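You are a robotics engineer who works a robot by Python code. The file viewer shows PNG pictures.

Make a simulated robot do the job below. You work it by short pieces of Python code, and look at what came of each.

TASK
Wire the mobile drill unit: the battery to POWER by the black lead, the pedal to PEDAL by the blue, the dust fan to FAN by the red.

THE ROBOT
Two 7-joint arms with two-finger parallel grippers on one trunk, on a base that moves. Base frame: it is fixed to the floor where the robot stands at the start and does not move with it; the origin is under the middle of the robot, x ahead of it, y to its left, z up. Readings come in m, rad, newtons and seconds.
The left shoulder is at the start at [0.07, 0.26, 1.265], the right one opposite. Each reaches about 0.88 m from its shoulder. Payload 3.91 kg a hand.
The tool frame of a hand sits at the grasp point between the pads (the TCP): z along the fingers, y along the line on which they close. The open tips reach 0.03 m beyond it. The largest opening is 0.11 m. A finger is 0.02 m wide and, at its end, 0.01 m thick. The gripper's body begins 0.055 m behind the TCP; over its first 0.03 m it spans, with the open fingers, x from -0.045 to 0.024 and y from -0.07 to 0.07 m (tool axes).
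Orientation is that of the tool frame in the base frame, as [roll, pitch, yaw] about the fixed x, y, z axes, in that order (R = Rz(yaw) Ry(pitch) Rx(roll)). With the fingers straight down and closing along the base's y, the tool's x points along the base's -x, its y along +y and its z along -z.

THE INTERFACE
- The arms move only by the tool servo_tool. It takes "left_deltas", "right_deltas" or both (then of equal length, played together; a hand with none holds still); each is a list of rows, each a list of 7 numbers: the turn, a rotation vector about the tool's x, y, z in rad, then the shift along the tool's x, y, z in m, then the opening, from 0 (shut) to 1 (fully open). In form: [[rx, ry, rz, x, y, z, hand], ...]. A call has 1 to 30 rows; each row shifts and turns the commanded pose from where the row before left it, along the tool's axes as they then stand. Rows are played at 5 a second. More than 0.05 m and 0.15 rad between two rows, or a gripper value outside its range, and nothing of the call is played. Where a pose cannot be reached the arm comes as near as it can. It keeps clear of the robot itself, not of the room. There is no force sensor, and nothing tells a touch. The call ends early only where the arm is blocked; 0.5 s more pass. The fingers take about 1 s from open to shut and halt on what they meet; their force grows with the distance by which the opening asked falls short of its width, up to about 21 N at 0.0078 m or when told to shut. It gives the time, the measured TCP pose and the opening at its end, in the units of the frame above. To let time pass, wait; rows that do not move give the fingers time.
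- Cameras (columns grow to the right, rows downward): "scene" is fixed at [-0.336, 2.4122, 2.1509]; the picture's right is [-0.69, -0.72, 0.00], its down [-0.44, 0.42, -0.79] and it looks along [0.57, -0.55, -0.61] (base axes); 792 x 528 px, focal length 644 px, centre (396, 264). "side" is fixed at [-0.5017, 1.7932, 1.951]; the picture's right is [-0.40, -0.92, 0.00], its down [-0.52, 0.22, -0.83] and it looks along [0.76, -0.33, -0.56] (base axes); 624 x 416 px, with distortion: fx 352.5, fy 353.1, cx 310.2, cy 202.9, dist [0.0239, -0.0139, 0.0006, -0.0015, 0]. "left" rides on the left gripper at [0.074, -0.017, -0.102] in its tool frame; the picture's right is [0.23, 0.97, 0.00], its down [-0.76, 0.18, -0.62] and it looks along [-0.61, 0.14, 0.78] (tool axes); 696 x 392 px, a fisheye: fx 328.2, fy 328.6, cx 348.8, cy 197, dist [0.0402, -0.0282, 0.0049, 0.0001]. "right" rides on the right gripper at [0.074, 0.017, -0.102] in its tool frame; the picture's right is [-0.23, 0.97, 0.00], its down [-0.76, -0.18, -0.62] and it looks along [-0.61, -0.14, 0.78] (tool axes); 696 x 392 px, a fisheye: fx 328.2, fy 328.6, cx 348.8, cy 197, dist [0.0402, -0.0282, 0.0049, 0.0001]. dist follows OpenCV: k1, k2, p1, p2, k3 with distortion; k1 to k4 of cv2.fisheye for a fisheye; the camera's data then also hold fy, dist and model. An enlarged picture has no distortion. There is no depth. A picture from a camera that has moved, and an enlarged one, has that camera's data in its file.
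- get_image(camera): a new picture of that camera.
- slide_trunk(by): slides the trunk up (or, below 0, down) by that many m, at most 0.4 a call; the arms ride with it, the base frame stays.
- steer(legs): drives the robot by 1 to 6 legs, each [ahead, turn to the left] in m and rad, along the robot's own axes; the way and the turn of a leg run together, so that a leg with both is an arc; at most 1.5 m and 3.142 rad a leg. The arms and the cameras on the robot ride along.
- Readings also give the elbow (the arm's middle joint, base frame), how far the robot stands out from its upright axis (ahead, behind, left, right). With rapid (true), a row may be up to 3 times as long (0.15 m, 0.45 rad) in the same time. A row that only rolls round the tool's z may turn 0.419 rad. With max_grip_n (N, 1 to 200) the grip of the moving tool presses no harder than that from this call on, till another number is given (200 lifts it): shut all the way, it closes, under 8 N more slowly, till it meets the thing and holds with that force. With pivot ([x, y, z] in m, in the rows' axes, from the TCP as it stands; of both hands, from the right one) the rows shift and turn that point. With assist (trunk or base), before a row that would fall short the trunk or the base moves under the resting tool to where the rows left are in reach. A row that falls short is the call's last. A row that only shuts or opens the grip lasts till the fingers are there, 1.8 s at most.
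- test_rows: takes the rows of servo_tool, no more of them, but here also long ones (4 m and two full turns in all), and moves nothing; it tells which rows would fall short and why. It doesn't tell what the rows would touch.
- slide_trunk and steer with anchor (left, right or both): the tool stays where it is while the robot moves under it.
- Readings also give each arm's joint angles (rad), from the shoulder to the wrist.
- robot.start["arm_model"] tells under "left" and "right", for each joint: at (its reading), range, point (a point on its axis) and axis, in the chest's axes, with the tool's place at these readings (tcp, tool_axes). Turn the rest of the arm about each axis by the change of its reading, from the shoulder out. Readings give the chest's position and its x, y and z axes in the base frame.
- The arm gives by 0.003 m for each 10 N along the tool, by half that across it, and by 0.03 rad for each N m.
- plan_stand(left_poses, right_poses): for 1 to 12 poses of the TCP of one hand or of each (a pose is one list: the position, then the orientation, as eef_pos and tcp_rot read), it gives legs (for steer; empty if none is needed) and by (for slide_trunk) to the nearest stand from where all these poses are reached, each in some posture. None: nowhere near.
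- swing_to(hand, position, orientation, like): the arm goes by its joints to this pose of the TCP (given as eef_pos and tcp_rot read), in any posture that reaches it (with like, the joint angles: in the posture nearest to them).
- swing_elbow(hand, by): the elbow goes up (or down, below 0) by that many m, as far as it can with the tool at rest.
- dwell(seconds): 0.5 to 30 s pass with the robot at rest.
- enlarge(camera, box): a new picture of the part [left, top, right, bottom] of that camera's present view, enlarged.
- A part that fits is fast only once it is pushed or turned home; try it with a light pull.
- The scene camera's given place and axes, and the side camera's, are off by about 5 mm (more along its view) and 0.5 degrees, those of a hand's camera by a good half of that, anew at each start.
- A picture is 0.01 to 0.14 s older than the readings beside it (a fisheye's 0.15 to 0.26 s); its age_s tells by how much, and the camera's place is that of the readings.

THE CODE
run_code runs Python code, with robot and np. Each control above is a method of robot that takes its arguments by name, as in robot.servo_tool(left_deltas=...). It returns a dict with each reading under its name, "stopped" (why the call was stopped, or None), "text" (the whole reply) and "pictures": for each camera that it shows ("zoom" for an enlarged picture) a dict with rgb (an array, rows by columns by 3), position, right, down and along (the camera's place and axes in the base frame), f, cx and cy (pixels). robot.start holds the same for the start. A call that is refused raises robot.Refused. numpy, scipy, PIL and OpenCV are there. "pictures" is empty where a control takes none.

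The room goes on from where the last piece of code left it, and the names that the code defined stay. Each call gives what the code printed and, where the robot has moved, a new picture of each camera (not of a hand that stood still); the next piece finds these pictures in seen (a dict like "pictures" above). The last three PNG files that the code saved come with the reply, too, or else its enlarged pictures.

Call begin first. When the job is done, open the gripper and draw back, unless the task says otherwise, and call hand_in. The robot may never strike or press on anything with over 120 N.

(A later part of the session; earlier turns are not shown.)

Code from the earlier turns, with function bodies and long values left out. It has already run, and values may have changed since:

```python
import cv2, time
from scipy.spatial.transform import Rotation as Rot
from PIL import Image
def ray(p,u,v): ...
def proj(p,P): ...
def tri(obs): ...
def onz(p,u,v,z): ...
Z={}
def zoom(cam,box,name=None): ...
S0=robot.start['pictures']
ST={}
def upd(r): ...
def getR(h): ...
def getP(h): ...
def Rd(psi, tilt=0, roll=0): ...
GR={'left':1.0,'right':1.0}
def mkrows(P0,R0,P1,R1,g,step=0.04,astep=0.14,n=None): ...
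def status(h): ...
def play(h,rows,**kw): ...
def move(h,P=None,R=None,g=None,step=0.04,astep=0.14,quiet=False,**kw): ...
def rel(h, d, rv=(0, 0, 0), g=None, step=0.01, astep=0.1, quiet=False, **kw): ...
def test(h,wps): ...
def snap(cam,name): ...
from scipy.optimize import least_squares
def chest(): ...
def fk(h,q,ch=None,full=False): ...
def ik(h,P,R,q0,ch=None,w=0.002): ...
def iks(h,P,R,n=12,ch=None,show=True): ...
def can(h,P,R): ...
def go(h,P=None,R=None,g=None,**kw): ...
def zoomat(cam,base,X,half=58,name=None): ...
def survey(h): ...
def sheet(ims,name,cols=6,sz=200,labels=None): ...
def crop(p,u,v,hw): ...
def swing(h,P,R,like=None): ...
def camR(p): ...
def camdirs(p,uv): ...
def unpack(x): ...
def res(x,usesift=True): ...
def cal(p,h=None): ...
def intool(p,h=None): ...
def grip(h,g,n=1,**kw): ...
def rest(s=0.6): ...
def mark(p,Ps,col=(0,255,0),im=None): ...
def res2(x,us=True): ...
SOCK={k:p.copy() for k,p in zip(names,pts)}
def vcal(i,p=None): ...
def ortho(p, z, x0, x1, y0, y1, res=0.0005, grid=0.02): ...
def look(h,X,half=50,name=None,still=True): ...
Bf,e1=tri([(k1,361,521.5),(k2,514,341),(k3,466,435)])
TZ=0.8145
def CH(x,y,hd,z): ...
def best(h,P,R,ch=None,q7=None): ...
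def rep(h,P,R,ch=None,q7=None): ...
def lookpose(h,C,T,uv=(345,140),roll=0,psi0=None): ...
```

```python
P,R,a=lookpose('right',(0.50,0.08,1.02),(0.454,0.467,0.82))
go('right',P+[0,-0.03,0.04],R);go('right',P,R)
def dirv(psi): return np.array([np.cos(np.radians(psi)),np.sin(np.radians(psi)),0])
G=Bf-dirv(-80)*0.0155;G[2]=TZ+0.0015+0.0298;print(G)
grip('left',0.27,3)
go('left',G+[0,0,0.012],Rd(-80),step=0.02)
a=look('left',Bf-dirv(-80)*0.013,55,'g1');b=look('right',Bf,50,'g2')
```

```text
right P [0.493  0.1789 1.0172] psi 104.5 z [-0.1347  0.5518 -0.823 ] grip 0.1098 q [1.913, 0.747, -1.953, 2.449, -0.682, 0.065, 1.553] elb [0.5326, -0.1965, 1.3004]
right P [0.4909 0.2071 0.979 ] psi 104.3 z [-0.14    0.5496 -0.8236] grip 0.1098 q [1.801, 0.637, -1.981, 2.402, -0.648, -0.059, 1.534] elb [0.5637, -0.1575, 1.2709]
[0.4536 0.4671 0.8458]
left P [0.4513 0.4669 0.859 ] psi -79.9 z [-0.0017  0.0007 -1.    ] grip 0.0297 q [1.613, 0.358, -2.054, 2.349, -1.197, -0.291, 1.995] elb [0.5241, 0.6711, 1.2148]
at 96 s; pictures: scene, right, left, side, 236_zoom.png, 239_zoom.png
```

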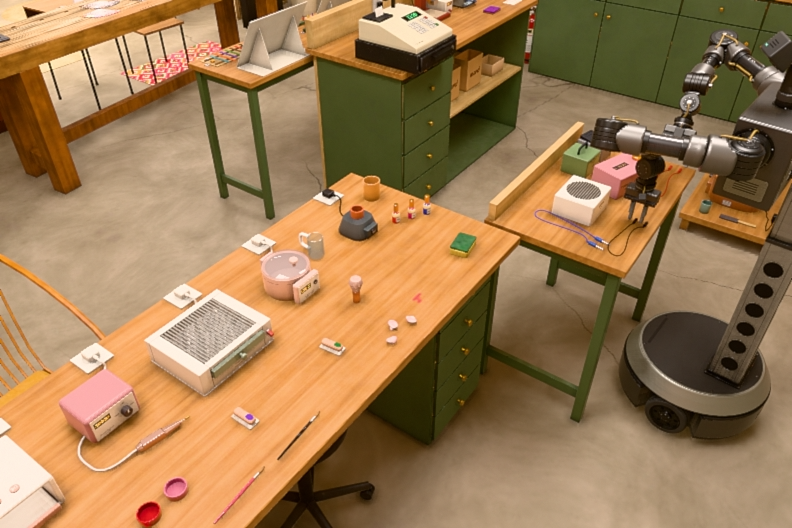

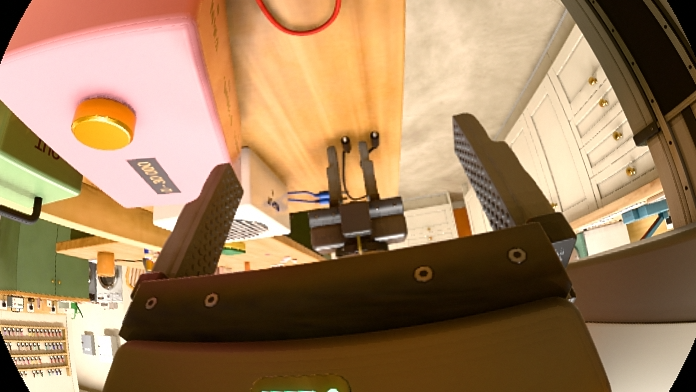

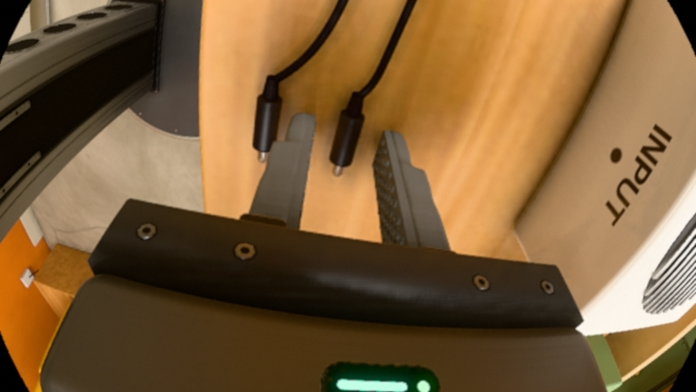

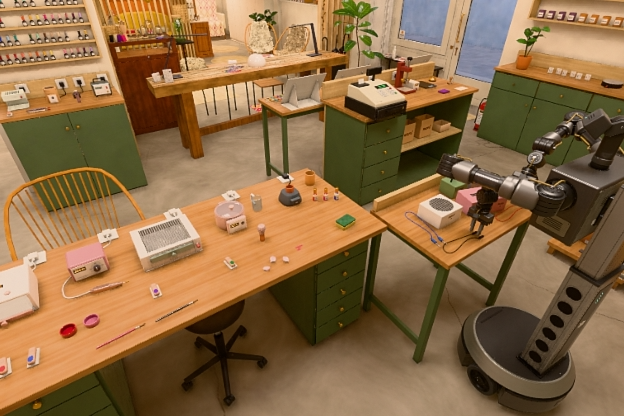

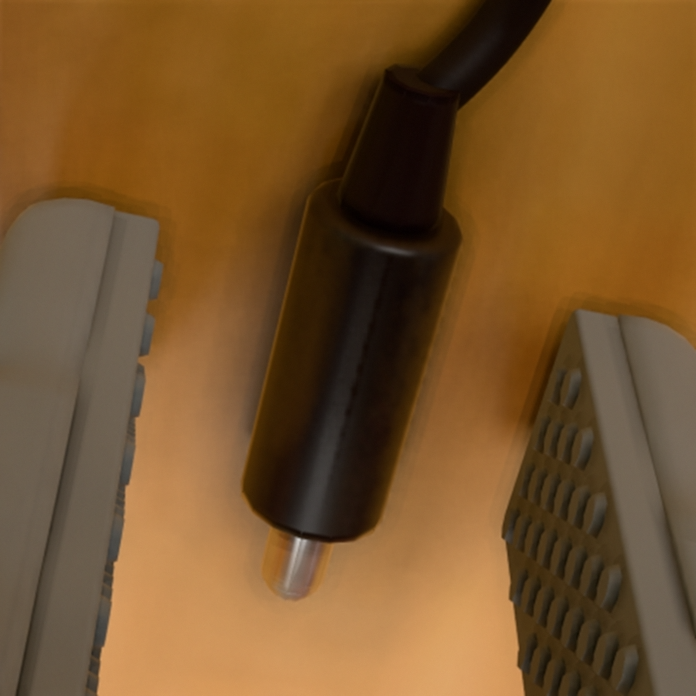

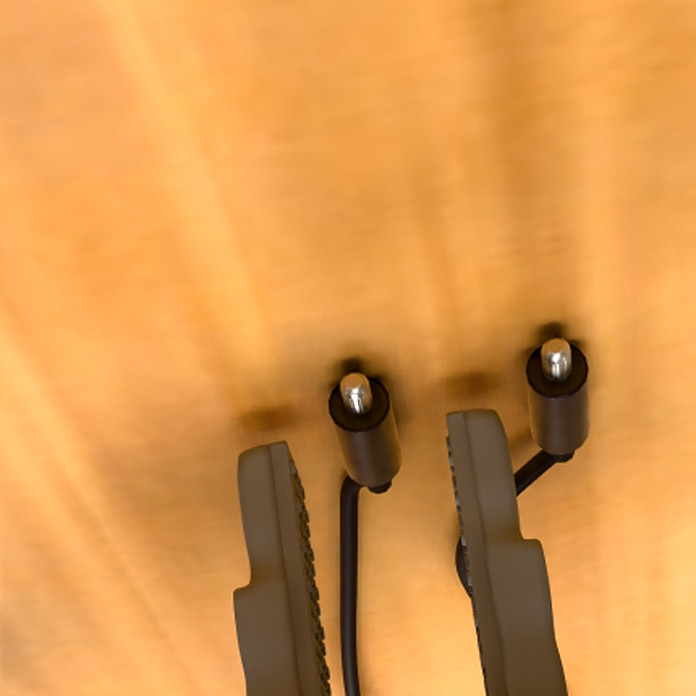

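```python
def toframe(p,P,R):
    q=dict(p);q['position']=R.T@(p['position']-P)
    for k in('right','down','along'): q[k]=R.T@p[k]
    return q
def tie(p,pairs):
    # shift the camera across its view so that known points X land on (u,v)
    q=dict(p);ds=[]
    for X,u,v in pairs:
        o,d=ray(p,u,v);w=np.array(X)-o;ds.append(w-d*(w@d))
    print('tie shifts mm',(np.array(ds)*1000).round(1).tolist())
    q['position']=p['position']+np.mean(ds,0);return q
def corner(h,sx,sy): return np.array([sx*0.0099,sy*(ST[h+'_grip_width']/2+0.0011),0.0298])
a=intool(Z['g1'],'left');b=toframe(Z['g2'],getP('left'),getR('left'))
b=tie(b,[(corner('left',-1,1),286,441),(corner('left',-1,-1),447,413)])
for n,ua,ub in (('tip',(293,570),(355,388)),('front',(311.5,504),(359.5,402)),('rear',(384.5,218),(372,460))): print(n,tri([(a,*ua),(b,*ub)]))
print(getP('left'))
```

```text
tie shifts mm [[-1.0, -1.9, 2.3], [-1.0, -2.2, 2.1]]
tip (array([-0.0202,  0.0004,  0.0331]), [0.0001, 0.0001])
front (array([-0.0136,  0.0004,  0.0334]), [0.0, 0.0])
rear (array([0.012 , 0.0007, 0.0334]), [0.0003, 0.0003])
[0.4512 0.4669 0.8592]
at 96 s; pictures: none, as the robot has not moved
```

```python
def relt(h,d,rv=(0,0,0),n=None,g=None,step=0.004,**kw):
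    # shift/turn in tool axes
    if g is not None: GR[h]=g
    d=np.array(d,float);rv=np.array(rv,float)
    if n is None: n=max(1,int(np.ceil(np.linalg.norm(d)/step)),int(np.ceil(np.linalg.norm(rv)/0.08)))
    r=play(h,mkrows(np.zeros(3),np.eye(3),d,Rot.from_rotvec(rv).as_matrix(),GR[h],n=n),**kw);status(h);return r
relt('left',(0.0015,0.0005,0.008))
a=look('left',getP('left')+getR('left')@[0,0,0.025],55,'g1');b=look('right',getP('left')+getR('left')@[0,0,0.025],40,'g2')
```

```text
left P [0.4536 0.4692 0.8513] psi -79.9 z [-0.0017  0.0007 -1.    ] grip 0.0297 q [1.593, 0.368, -2.063, 2.332, -1.192, -0.307, 1.967] elb [0.5189, 0.6755, 1.2073]
at 98 s; pictures: scene, left, side, 244_zoom.png, 247_zoom.png
```

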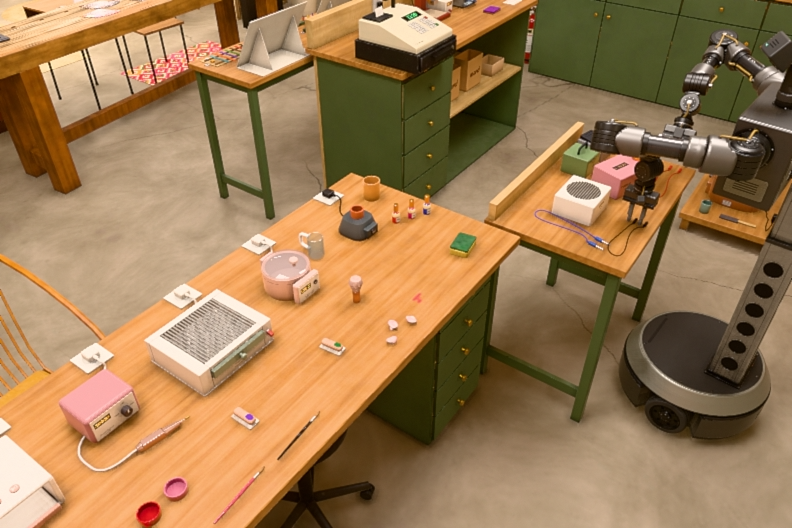

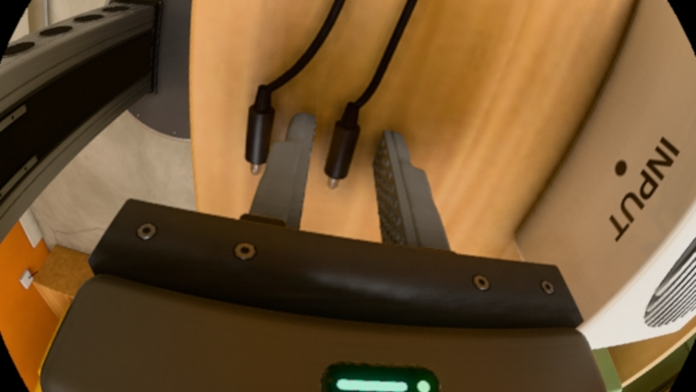

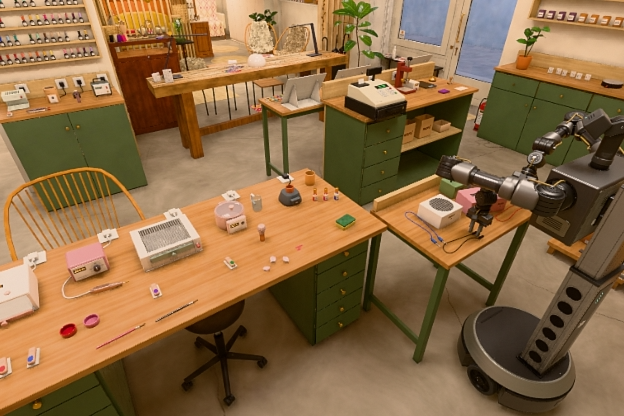

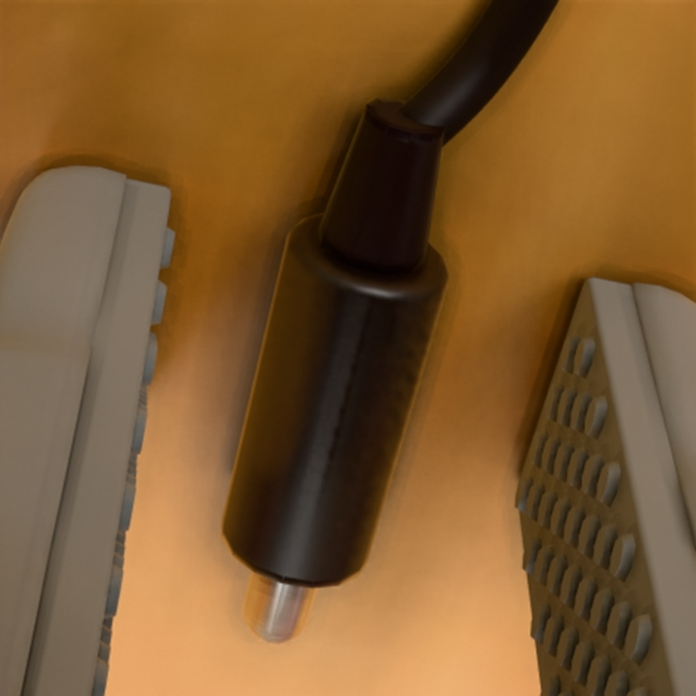

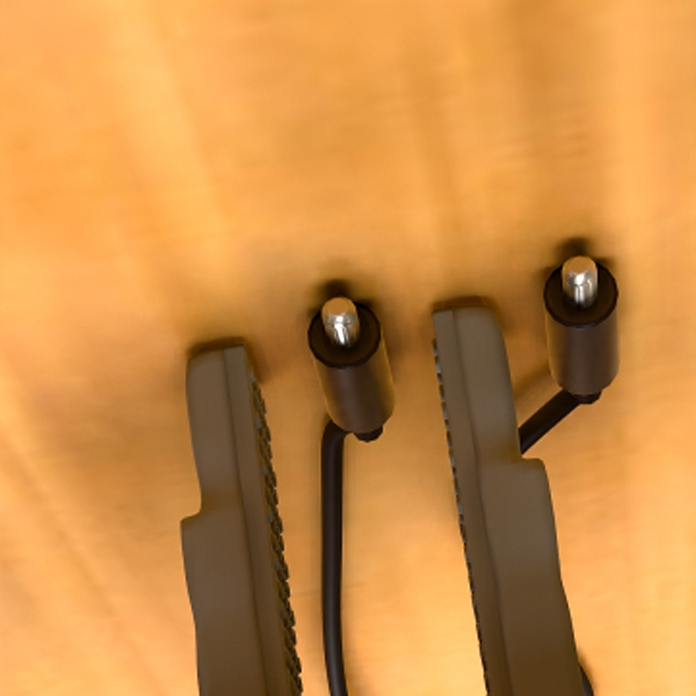

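```python
a=intool(Z['g1'],'left');b=toframe(Z['g2'],getP('left'),getR('left'))
b=tie(b,[(corner('left',-1,1),243,345),(corner('left',-1,-1),433,312)])
for n,ua,ub in (('tip',(277,611),(338,315)),('front',(295,547),(344.5,331)),('rear',(367,252),(359,402))): print(n,tri([(a,*ua),(b,*ub)]))
grip('left',0.16,2);grip('left',0.0,5);status('left')
a=look('left',getP('left')+getR('left')@[0,0,0.025],55,'g1');b=look('right',getP('left')+getR('left')@[0,0,0.025],40,'g2')
```

```text
tie shifts mm [[-1.3, -0.8, 2.6], [-1.3, -1.1, 2.6]]
tip (array([-0.0226, -0.0013,  0.0256]), [0.0002, 0.0002])
front (array([-0.0163, -0.0013,  0.0258]), [0.0001, 0.0001])
rear (array([ 0.0099, -0.0011,  0.0258]), [0.0004, 0.0004])
left P [0.4532 0.4678 0.8513] psi -79.9 z [-0.0017  0.0007 -1.    ] grip 0.0105 q [1.593, 0.365, -2.061, 2.332, -1.194, -0.309, 1.97] elb [0.5198, 0.6743, 1.2053]
at 102 s; pictures: scene, left, side, 253_zoom.png, 256_zoom.png
```

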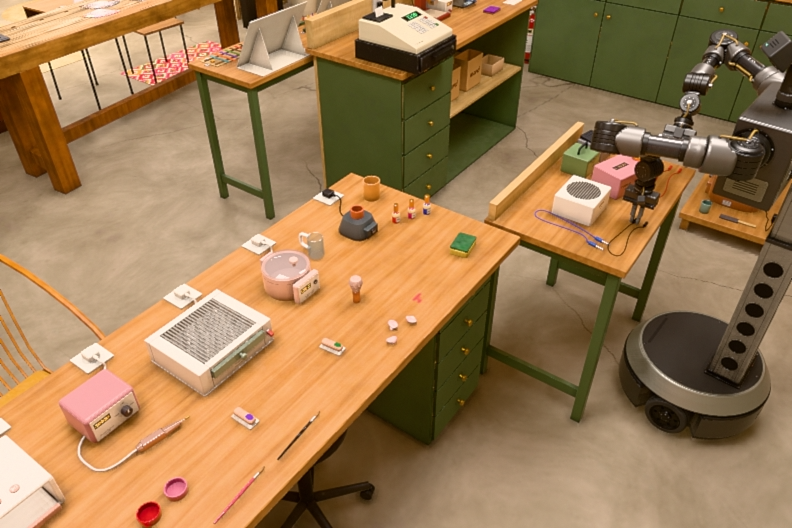

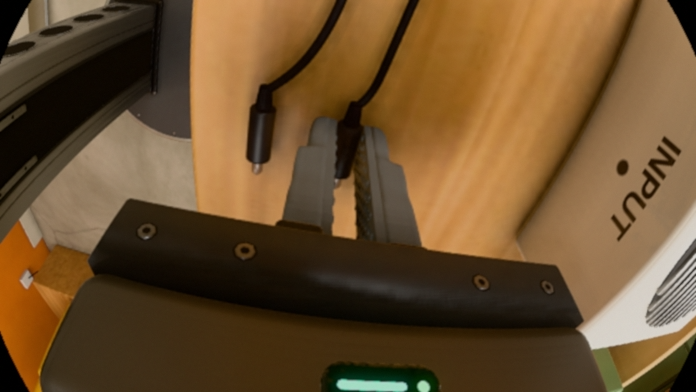

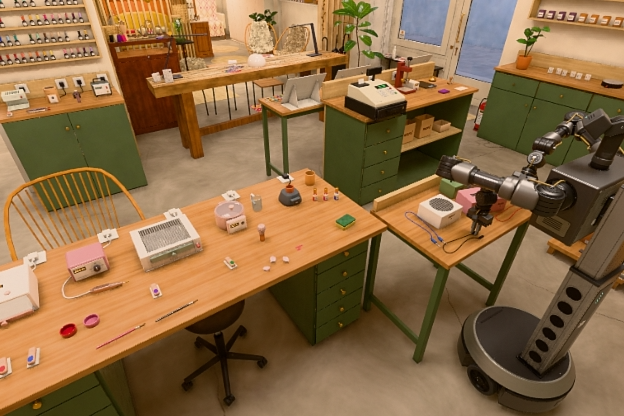

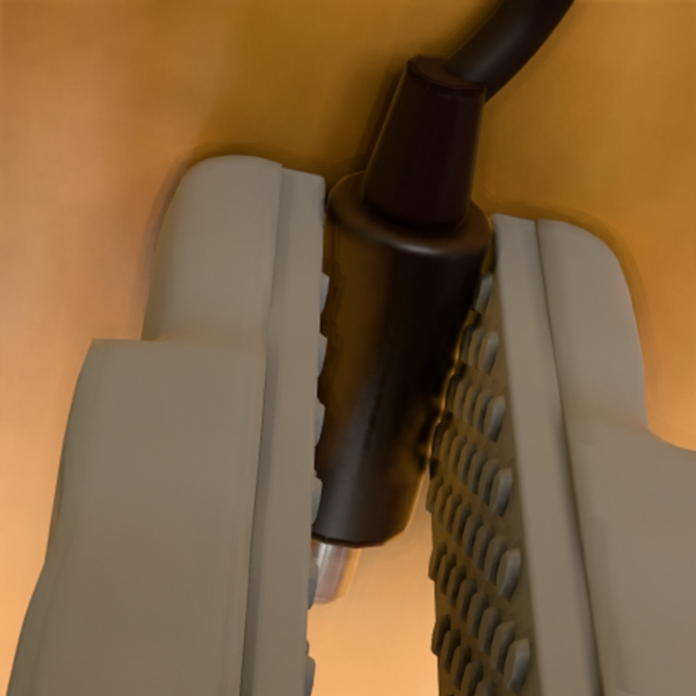

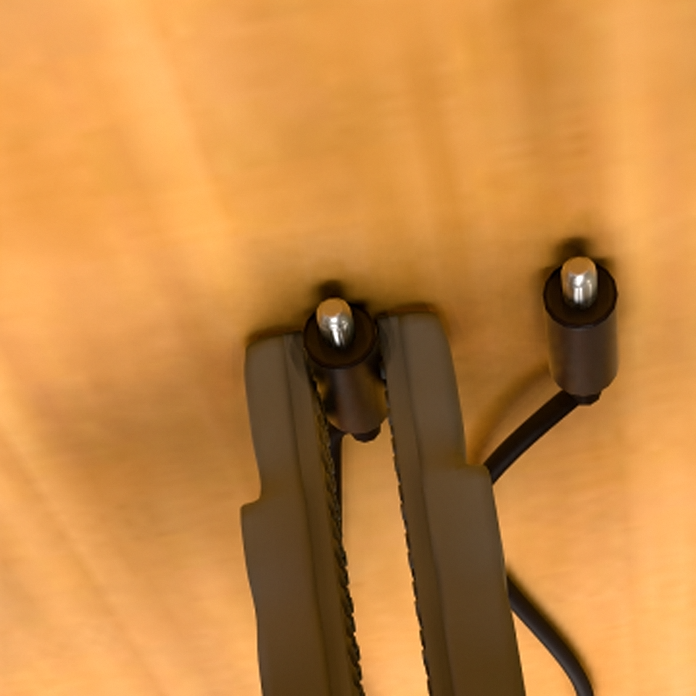

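```python
rel('left',(0.0,0.01,0.04),step=0.01)
P,R,a=lookpose('right',(0.66,-0.005,1.07),SOCK['OUT']);print(P,a)
go('right',(0.55,0.10,1.06),Rd(95,25));go('right',P,R)
go('left',(0.49,0.48,0.985),Rd(-70),step=0.02)
go('left',(0.60,0.43,0.985),Rd(-30),step=0.02,astep=0.1)
zoom('scene',[520,110,700,290])
```

```text
left P [0.4526 0.4788 0.8924] psi -79.9 z [-0.0017  0.0007 -1.    ] grip 0.0105 q [1.693, 0.407, -2.019, 2.416, -1.213, -0.215, 2.014] elb [0.5135, 0.6874, 1.2434]
[0.6997 0.1115 1.0133] [81.511  27.8454]
right P [0.5493 0.0996 1.058 ] psi 94.5 z [-0.0415  0.4222 -0.9056] grip 0.1098 q [2.133, 0.88, -1.995, 2.349, -0.883, 0.295, 1.578] elb [0.4841, -0.2387, 1.3436]
right P [0.6991 0.1112 1.0153] psi 81.5 z [ 0.0699  0.4645 -0.8828] grip 0.1098 q [1.939, 0.742, -2.037, 1.843, -0.799, 0.295, 1.447] elb [0.5326, -0.1935, 1.3041]
left P [0.491  0.4813 0.9847] psi -70.2 z [-0.0005 -0.0034 -1.    ] grip 0.0105 q [1.936, 0.466, -1.915, 2.372, -1.216, 0.103, 2.108] elb [0.4862, 0.7041, 1.3285]
left P [0.5999 0.4292 0.9853] psi -29.9 z [ 0.0014 -0.0015 -1.    ] grip 0.0105 q [1.881, 0.288, -1.904, 1.887, -1.248, 0.208, 2.522] elb [0.5189, 0.6415, 1.3172]
at 110 s; pictures: scene, right, left, side, 267_zoom.png
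```

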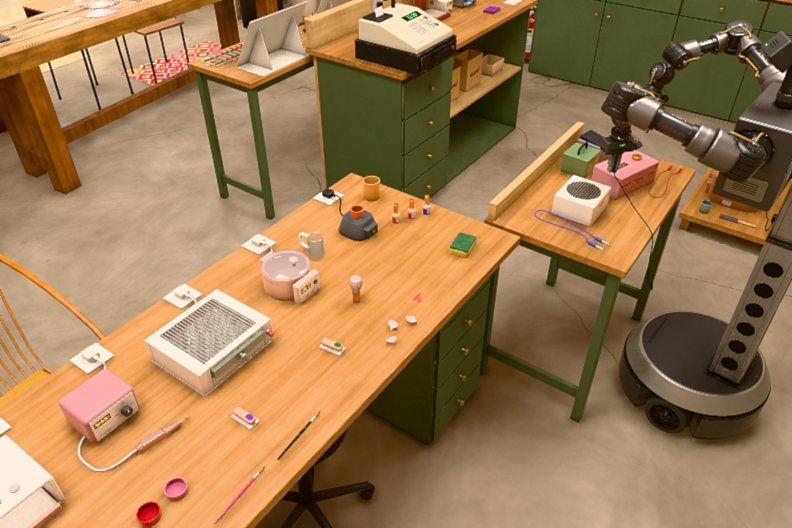

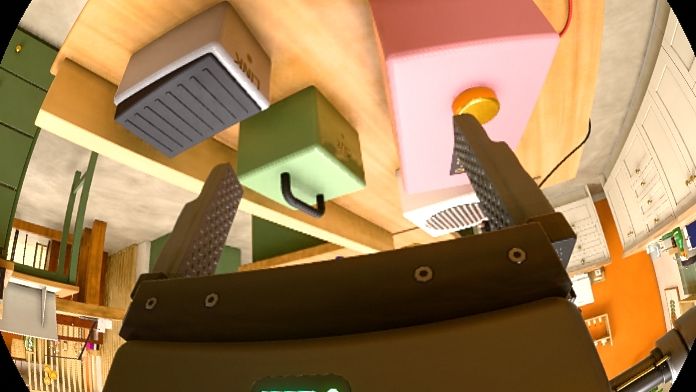

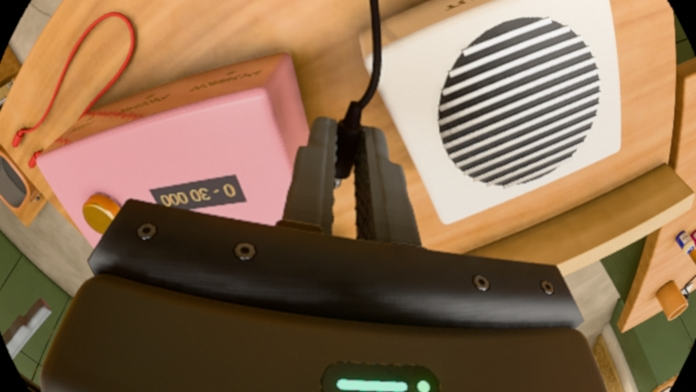

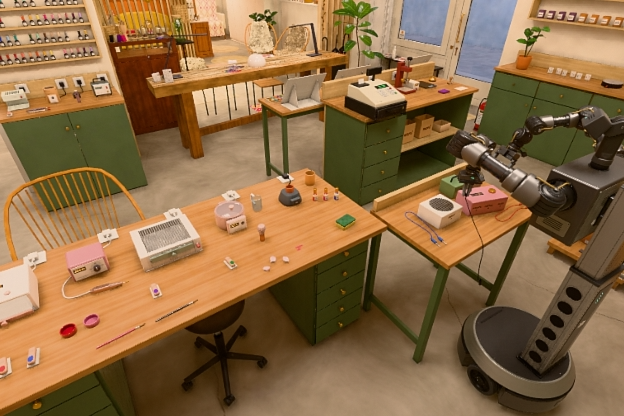

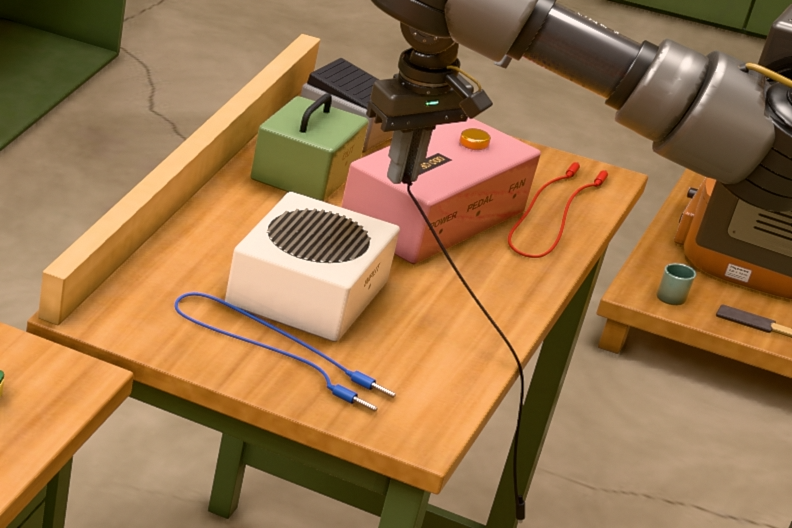

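```python
TZ=0.8195
Rb=Rd(7.75);Pb=SOCK['OUT']-dirv(7.75)*0.0295
go('left',(0.69,0.36,0.98),Rd(-10),step=0.015,astep=0.08)
go('left',(Pb[0],Pb[1],0.965),Rb,step=0.015,astep=0.08)
def both(h,X=None,ha=55,hb=40):
    o='left' if h=='right' else 'right'
    rest(0.5)
    if X is None: X=getP(h)+getR(h)@[-0.022,0,0.025]
    a=look(h,X,ha,'a',False);b=look(o,X,hb,'b',False);return a,b
a,b=both('left')
```

```text
left P [0.6902 0.3602 0.9793] psi -10.1 z [-0.0015  0.009  -1.    ] grip 0.0105 q [1.822, 0.007, -1.941, 1.33, -1.279, 0.33, 2.611] elb [0.5436, 0.5391, 1.2955]
left P [0.7185 0.2873 0.9653] psi 7.9 z [-0.0015 -0.0038 -1.    ] grip 0.0105 q [1.749, -0.241, -1.955, 0.918, -1.325, 0.396, 2.777] elb [0.5388, 0.4475, 1.2673]
at 117 s; pictures: scene, left, side, 275_zoom.png, 277_zoom.png
```

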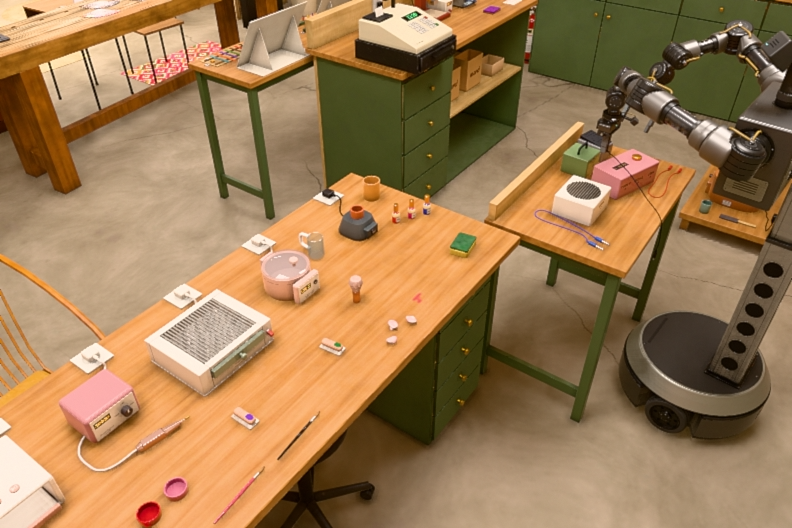

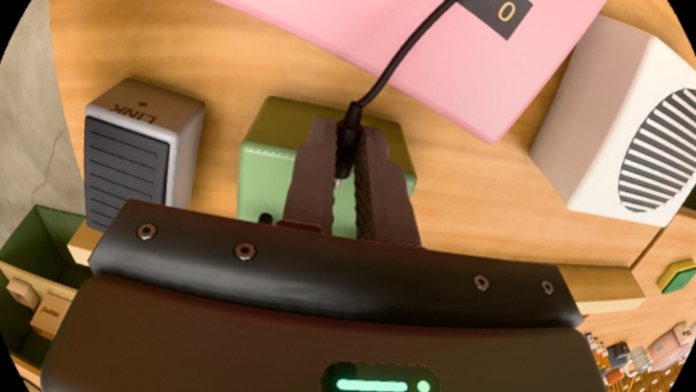

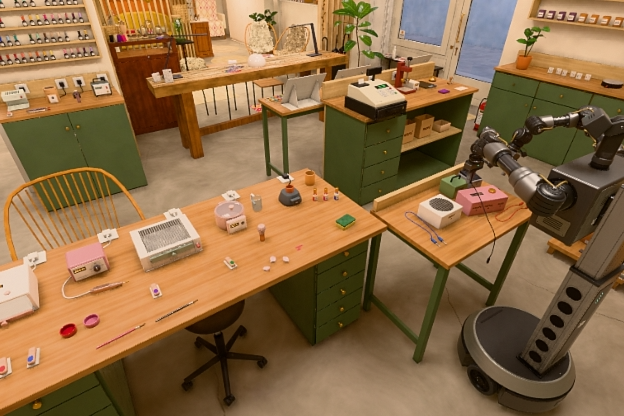

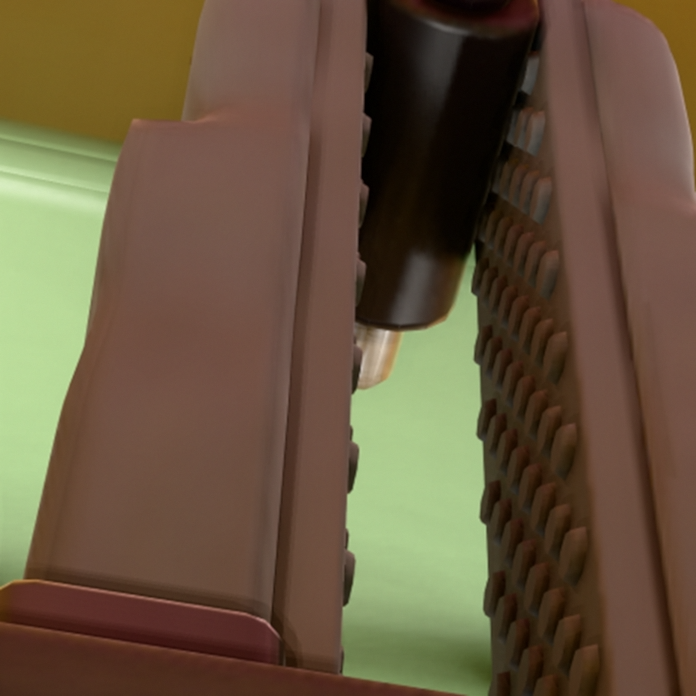

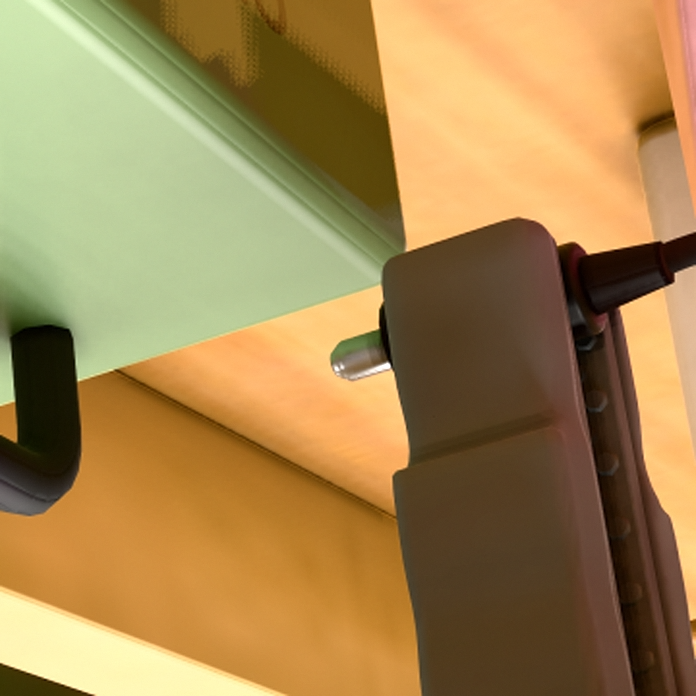

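```python
def onplane(p,u,v,X0,n):
    o,d=ray(p,u,v);n=np.array(n,float);return o+d*((np.array(X0)-o)@n)/(d@n)
b=toframe(Z['b'],getP('left'),getR('left'))
TIP=np.array([-0.0226,0,0.0257])
b2=tie(b,[(TIP,350,359)])
e=onplane(b2,667,263,(0,0,0),(0,1,0));print('relief end',e,'pitch',np.degrees(np.arctan2(e[2]-TIP[2],e[0]-TIP[0])))
a=intool(Z['a'],'left');print('tip in own cam',proj(a,TIP))
c=look('right',SOCK['OUT']+[0,0,0.02],50,'c',False)
print(proj(c,SOCK['OUT']))
Image.fromarray(mark(a,[TIP,TIP+[0,0.00275,0],TIP+[0.0065,0,0]])).save('a.png')
Image.fromarray(mark(c,[SOCK['OUT']])).save('b.png')
```

```text
tie shifts mm [[-0.5, -0.7, 1.2]]
relief end [0.0204 0.     0.0256] pitch -0.16039402922037074
tip in own cam [[363.5174 360.8299]]
[[339.5398 256.8401]]
at 120 s; pictures: a.png, b.png
```

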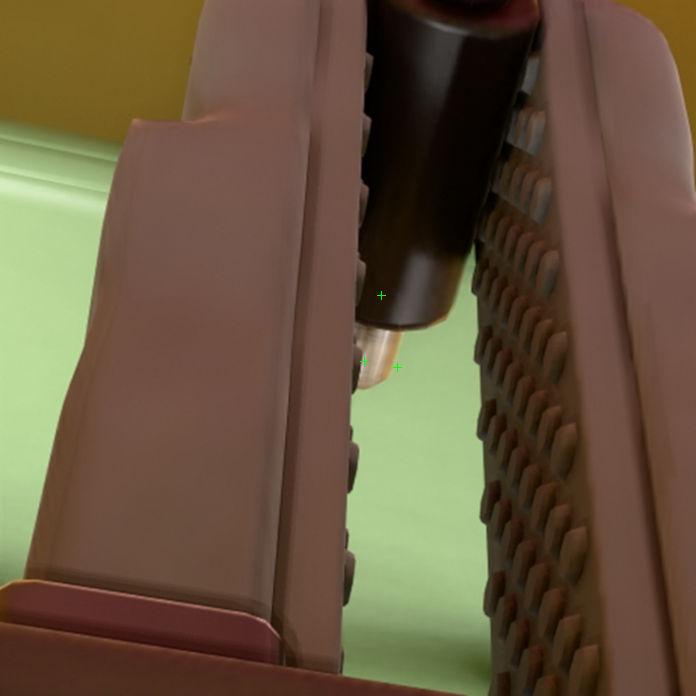

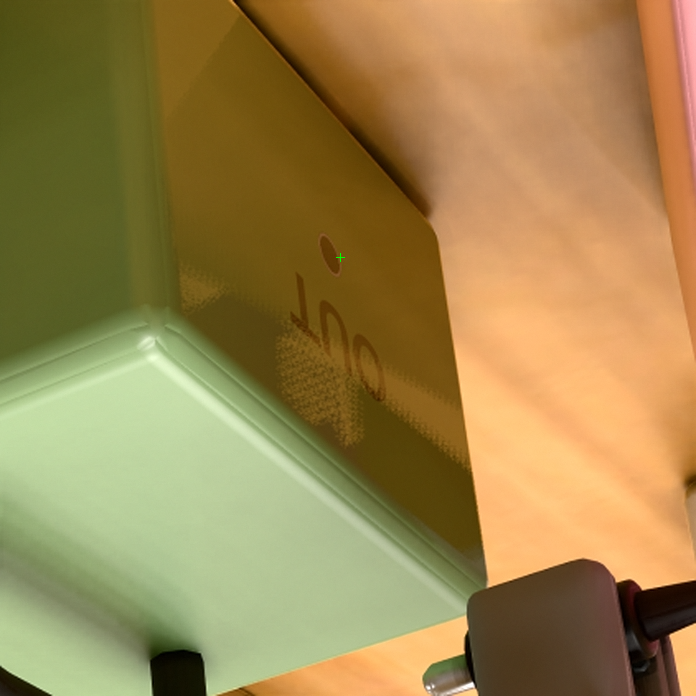

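```python
c2=tie(toframe(Z['c'],getP('left'),getR('left')),[(TIP,441,680)])
print('socket in tool',onplane(c2,330,254,(0,0,0),(0,1,0)), 'by map',getR('left').T@(SOCK['OUT']-getP('left')))
relt('left',(0,0,0.045),step=0.005)
a,b=both('left',getP('left')+getR('left')@[-0.015,0,0.035],60,45)
```

```text
tie shifts mm [[-0.6, -1.0, 1.5]]
socket in tool [-0.0323  0.      0.1062] by map [-0.0294 -0.0005  0.1023]
left P [0.7181 0.2876 0.921 ] psi 7.9 z [-0.0015 -0.0038 -1.    ] grip 0.0105 q [1.682, -0.248, -2.014, 0.911, -1.251, 0.372, 2.796] elb [0.5421, 0.4467, 1.2383]
at 125 s; pictures: scene, left, side, 284_zoom.png, 286_zoom.png
```

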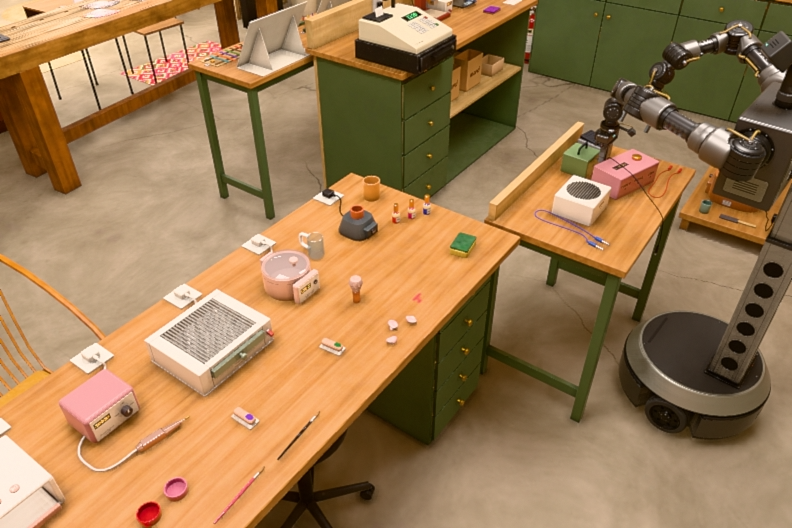

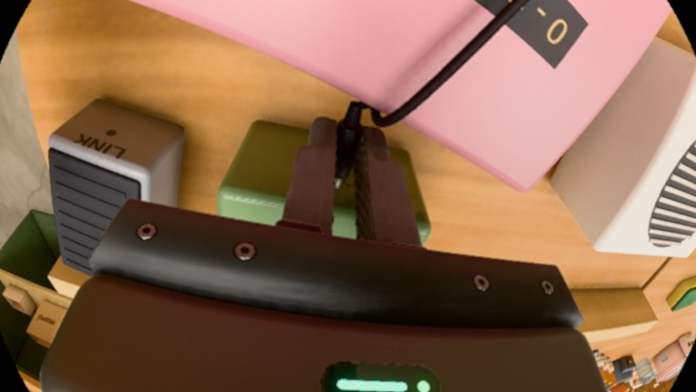

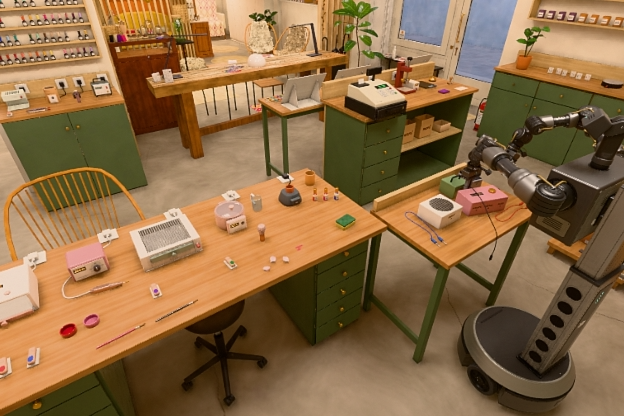

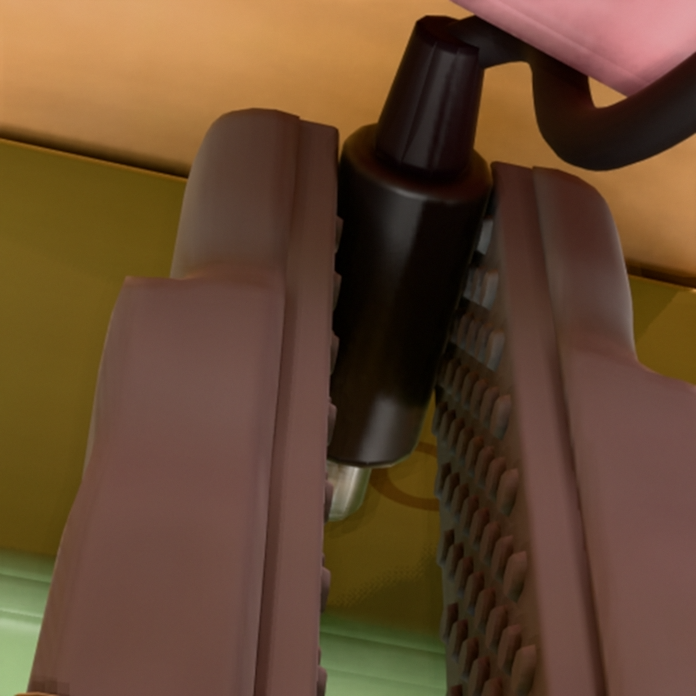

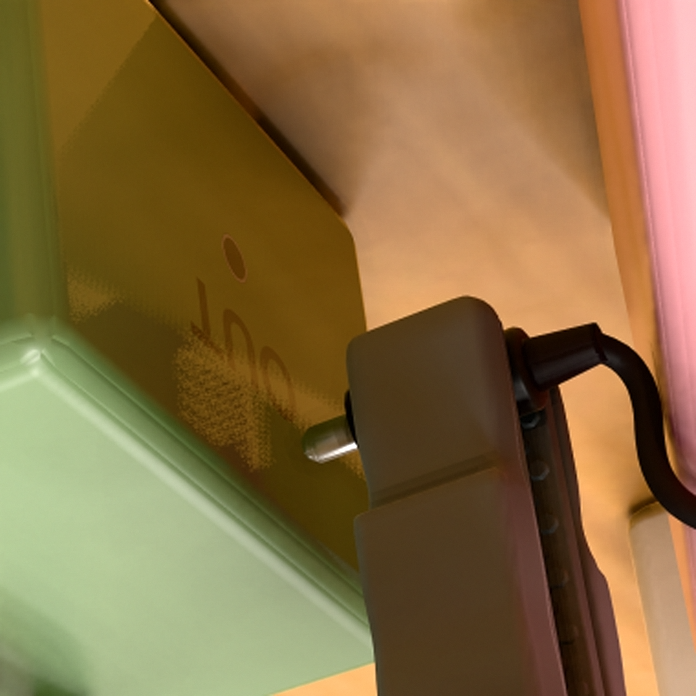

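```python
b2=tie(toframe(Z['b'],getP('left'),getR('left')),[(TIP,321,445)])
S=onplane(b2,234,258,(0,0,0),(0,1,0));e=onplane(b2,598,344,(0,0,0),(0,1,0));print(S,e)
relt('left',(S[0]+0.0305,0,S[2]-TIP[2]),step=0.004)
a,b=both('left',getP('left')+getR('left')@[-0.02,0,0.025],50,45)
```

```text
tie shifts mm [[-0.9, -1.9, 2.4]]
[-0.0326  0.      0.0617] [0.0197 0.     0.026 ]
left P [0.7216 0.2871 0.8846] psi 7.9 z [-0.0015 -0.0038 -1.    ] grip 0.0105 q [1.609, -0.272, -2.051, 0.838, -1.215, 0.351, 2.766] elb [0.5427, 0.4349, 1.2109]
at 131 s; pictures: scene, left, side, 291_zoom.png, 293_zoom.png
```

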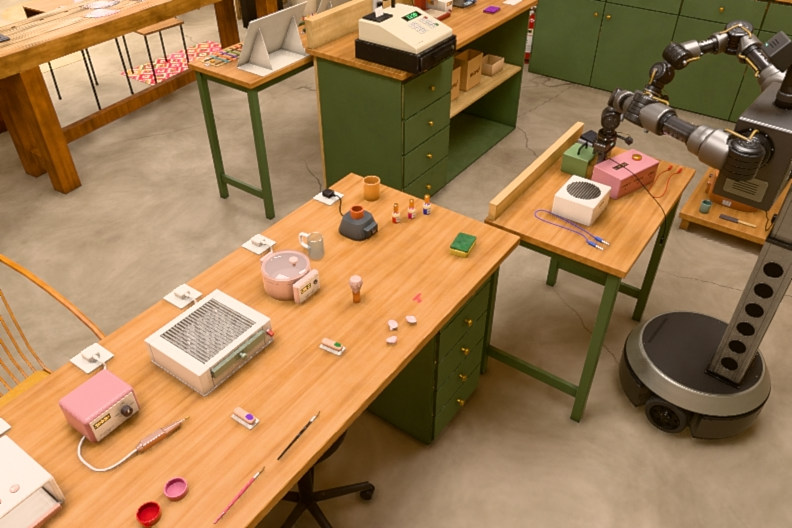

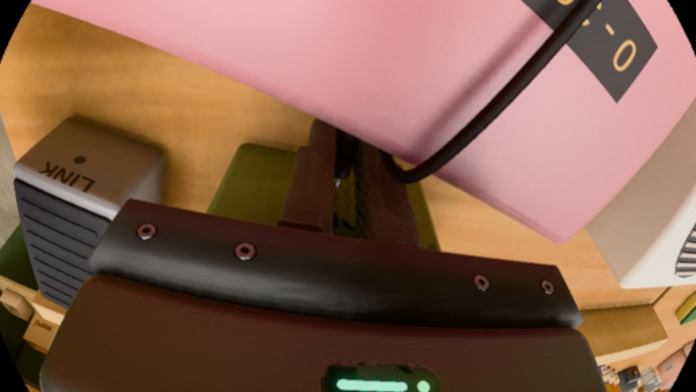

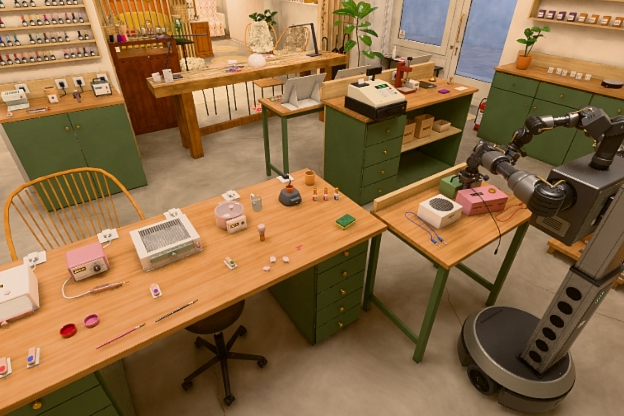

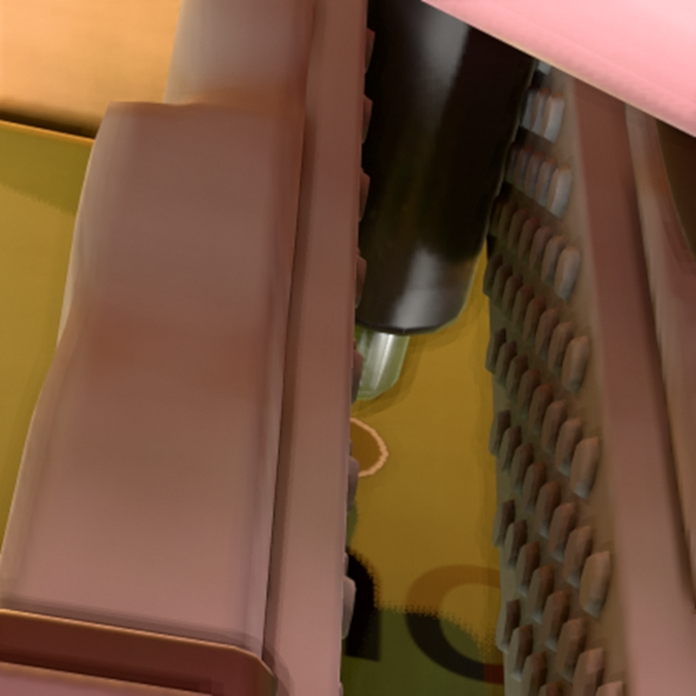

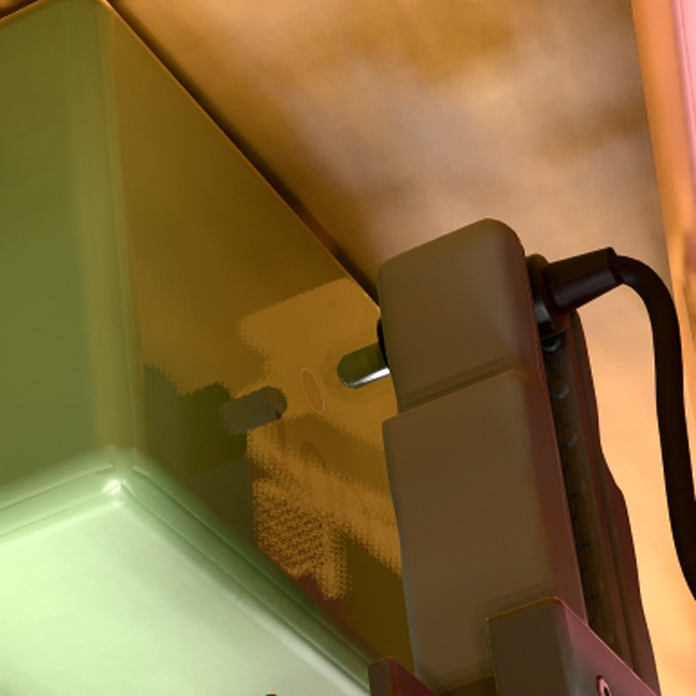

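```python
def fitring(ringobs,cenobs,X0,r0=0.0035,n=(1,0,0),fixr=False):
    n=np.array(n,float)
    def f(x):
        r=[]
        for p,u,v in ringobs: r.append(np.linalg.norm(onplane(p,u,v,x[:3],n)-x[:3])-x[3])
        for p,u,v in cenobs:
            o,d=ray(p,u,v);w=x[:3]-o;r+=list(2*(w-d*(w@d)))
        r.append((x[3]-r0)*(10 if fixr else 0.1));return np.array(r)
    s=least_squares(f,np.r_[X0,r0],x_scale=0.001);return s.x,(s.fun*1000).round(2)
def fitsphere(silobs,cenobs,X0,r0):
    def f(x):
        r=[]
        for p,u,v in silobs:
            o,d=ray(p,u,v);w=x-o;r.append(np.linalg.norm(w-d*(w@d))-r0)
        for p,u,v in cenobs:
            o,d=ray(p,u,v);w=x-o;r+=list(w-d*(w@d))
        r+=list((x-X0)*0.02);return np.array(r)
    s=least_squares(f,np.array(X0,float),x_scale=0.001);return s.x,(s.fun*1000).round(2)
a=intool(Z['a'],'left');b2=tie(toframe(Z['b'],getP('left'),getR('left')),[(TIP,354,370)])
print(fitring([(a,386,454),(a,355,420),(a,362,476),(a,377,434),(b2,305,367),(b2,321,412)],[(b2,313,390)],[-0.03,0,0.026]))
print(fitsphere([(a,401,372),(a,390,392),(a,368,401)],[(b2,354,370)],TIP,0.00275))
print(onplane(b2,615,267,(0,0,0),(0,1,0)))
big=lambda p,u,v,hw: cv2.resize(crop(p,u,v,hw),None,fx=4,fy=4,interpolation=cv2.INTER_CUBIC)
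Image.fromarray(np.hstack([big(a,370,410,85),big(b2,320,385,85)])).save('a.png')
```

```text
tie shifts mm [[-1.5, -1.7, 1.4]]
(array([-0.0295, -0.0004,  0.0249,  0.0036]), array([-0.07,  0.16, -0.15,  0.06, -0.01,  0.02,  0.2 , -0.02,  0.15,
        0.01]))
(array([-0.0224, -0.0001,  0.0257]), array([ 0.05, -0.02, -0.16,  0.13, -0.02,  0.1 ,  0.  , -0.  ,  0.  ]))
[0.02   0.     0.0256]
at 131 s; pictures: a.png
```

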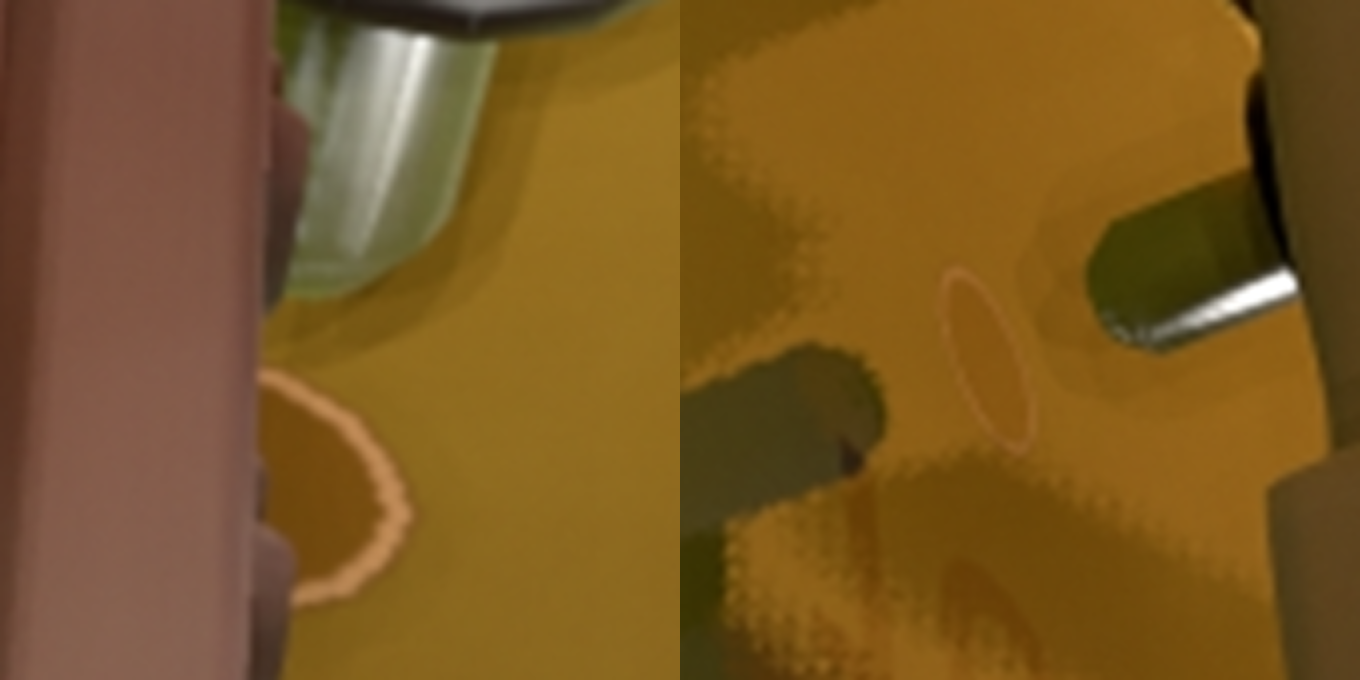

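```python
def pair(h,X=None,ha=50,hb=45,hw=110,k=3):
    X=TIP+[-0.004,0,0] if X is None else np.array(X)
    a,b=both(h,getP(h)+getR(h)@X,ha,hb)
    a=intool(a,h);b=toframe(b,getP(h),getR(h));out=[];ims=[]
    for p in (a,b):
        u,v=np.round(proj(p,X)[0]).astype(int)
        im=cv2.resize(crop(p,u-0.5,v-0.5,hw),None,fx=k,fy=k,interpolation=cv2.INTER_CUBIC)
        q=dict(p);q['rgb']=im;q['f']=p['f']*k;q['cx']=(p['cx']-(u-hw)+0.5)*k-0.5;q['cy']=(p['cy']-(v-hw)+0.5)*k-0.5
        out.append(q);ims.append(im)
    out[1]['cx']+=ims[0].shape[1]
    Image.fromarray(np.hstack(ims)).save('pair.png')
    return out
relt('left',(-0.002,-0.0003,-0.0007),n=2)
A,B=pair('left')
```

```text
left P [0.7223 0.2878 0.8845] psi 7.9 z [-0.0015 -0.0038 -1.    ] grip 0.0105 q [1.609, -0.278, -2.056, 0.822, -1.215, 0.36, 2.758] elb [0.5391, 0.436, 1.2121]
at 132 s; pictures: scene, side, pair.png
```

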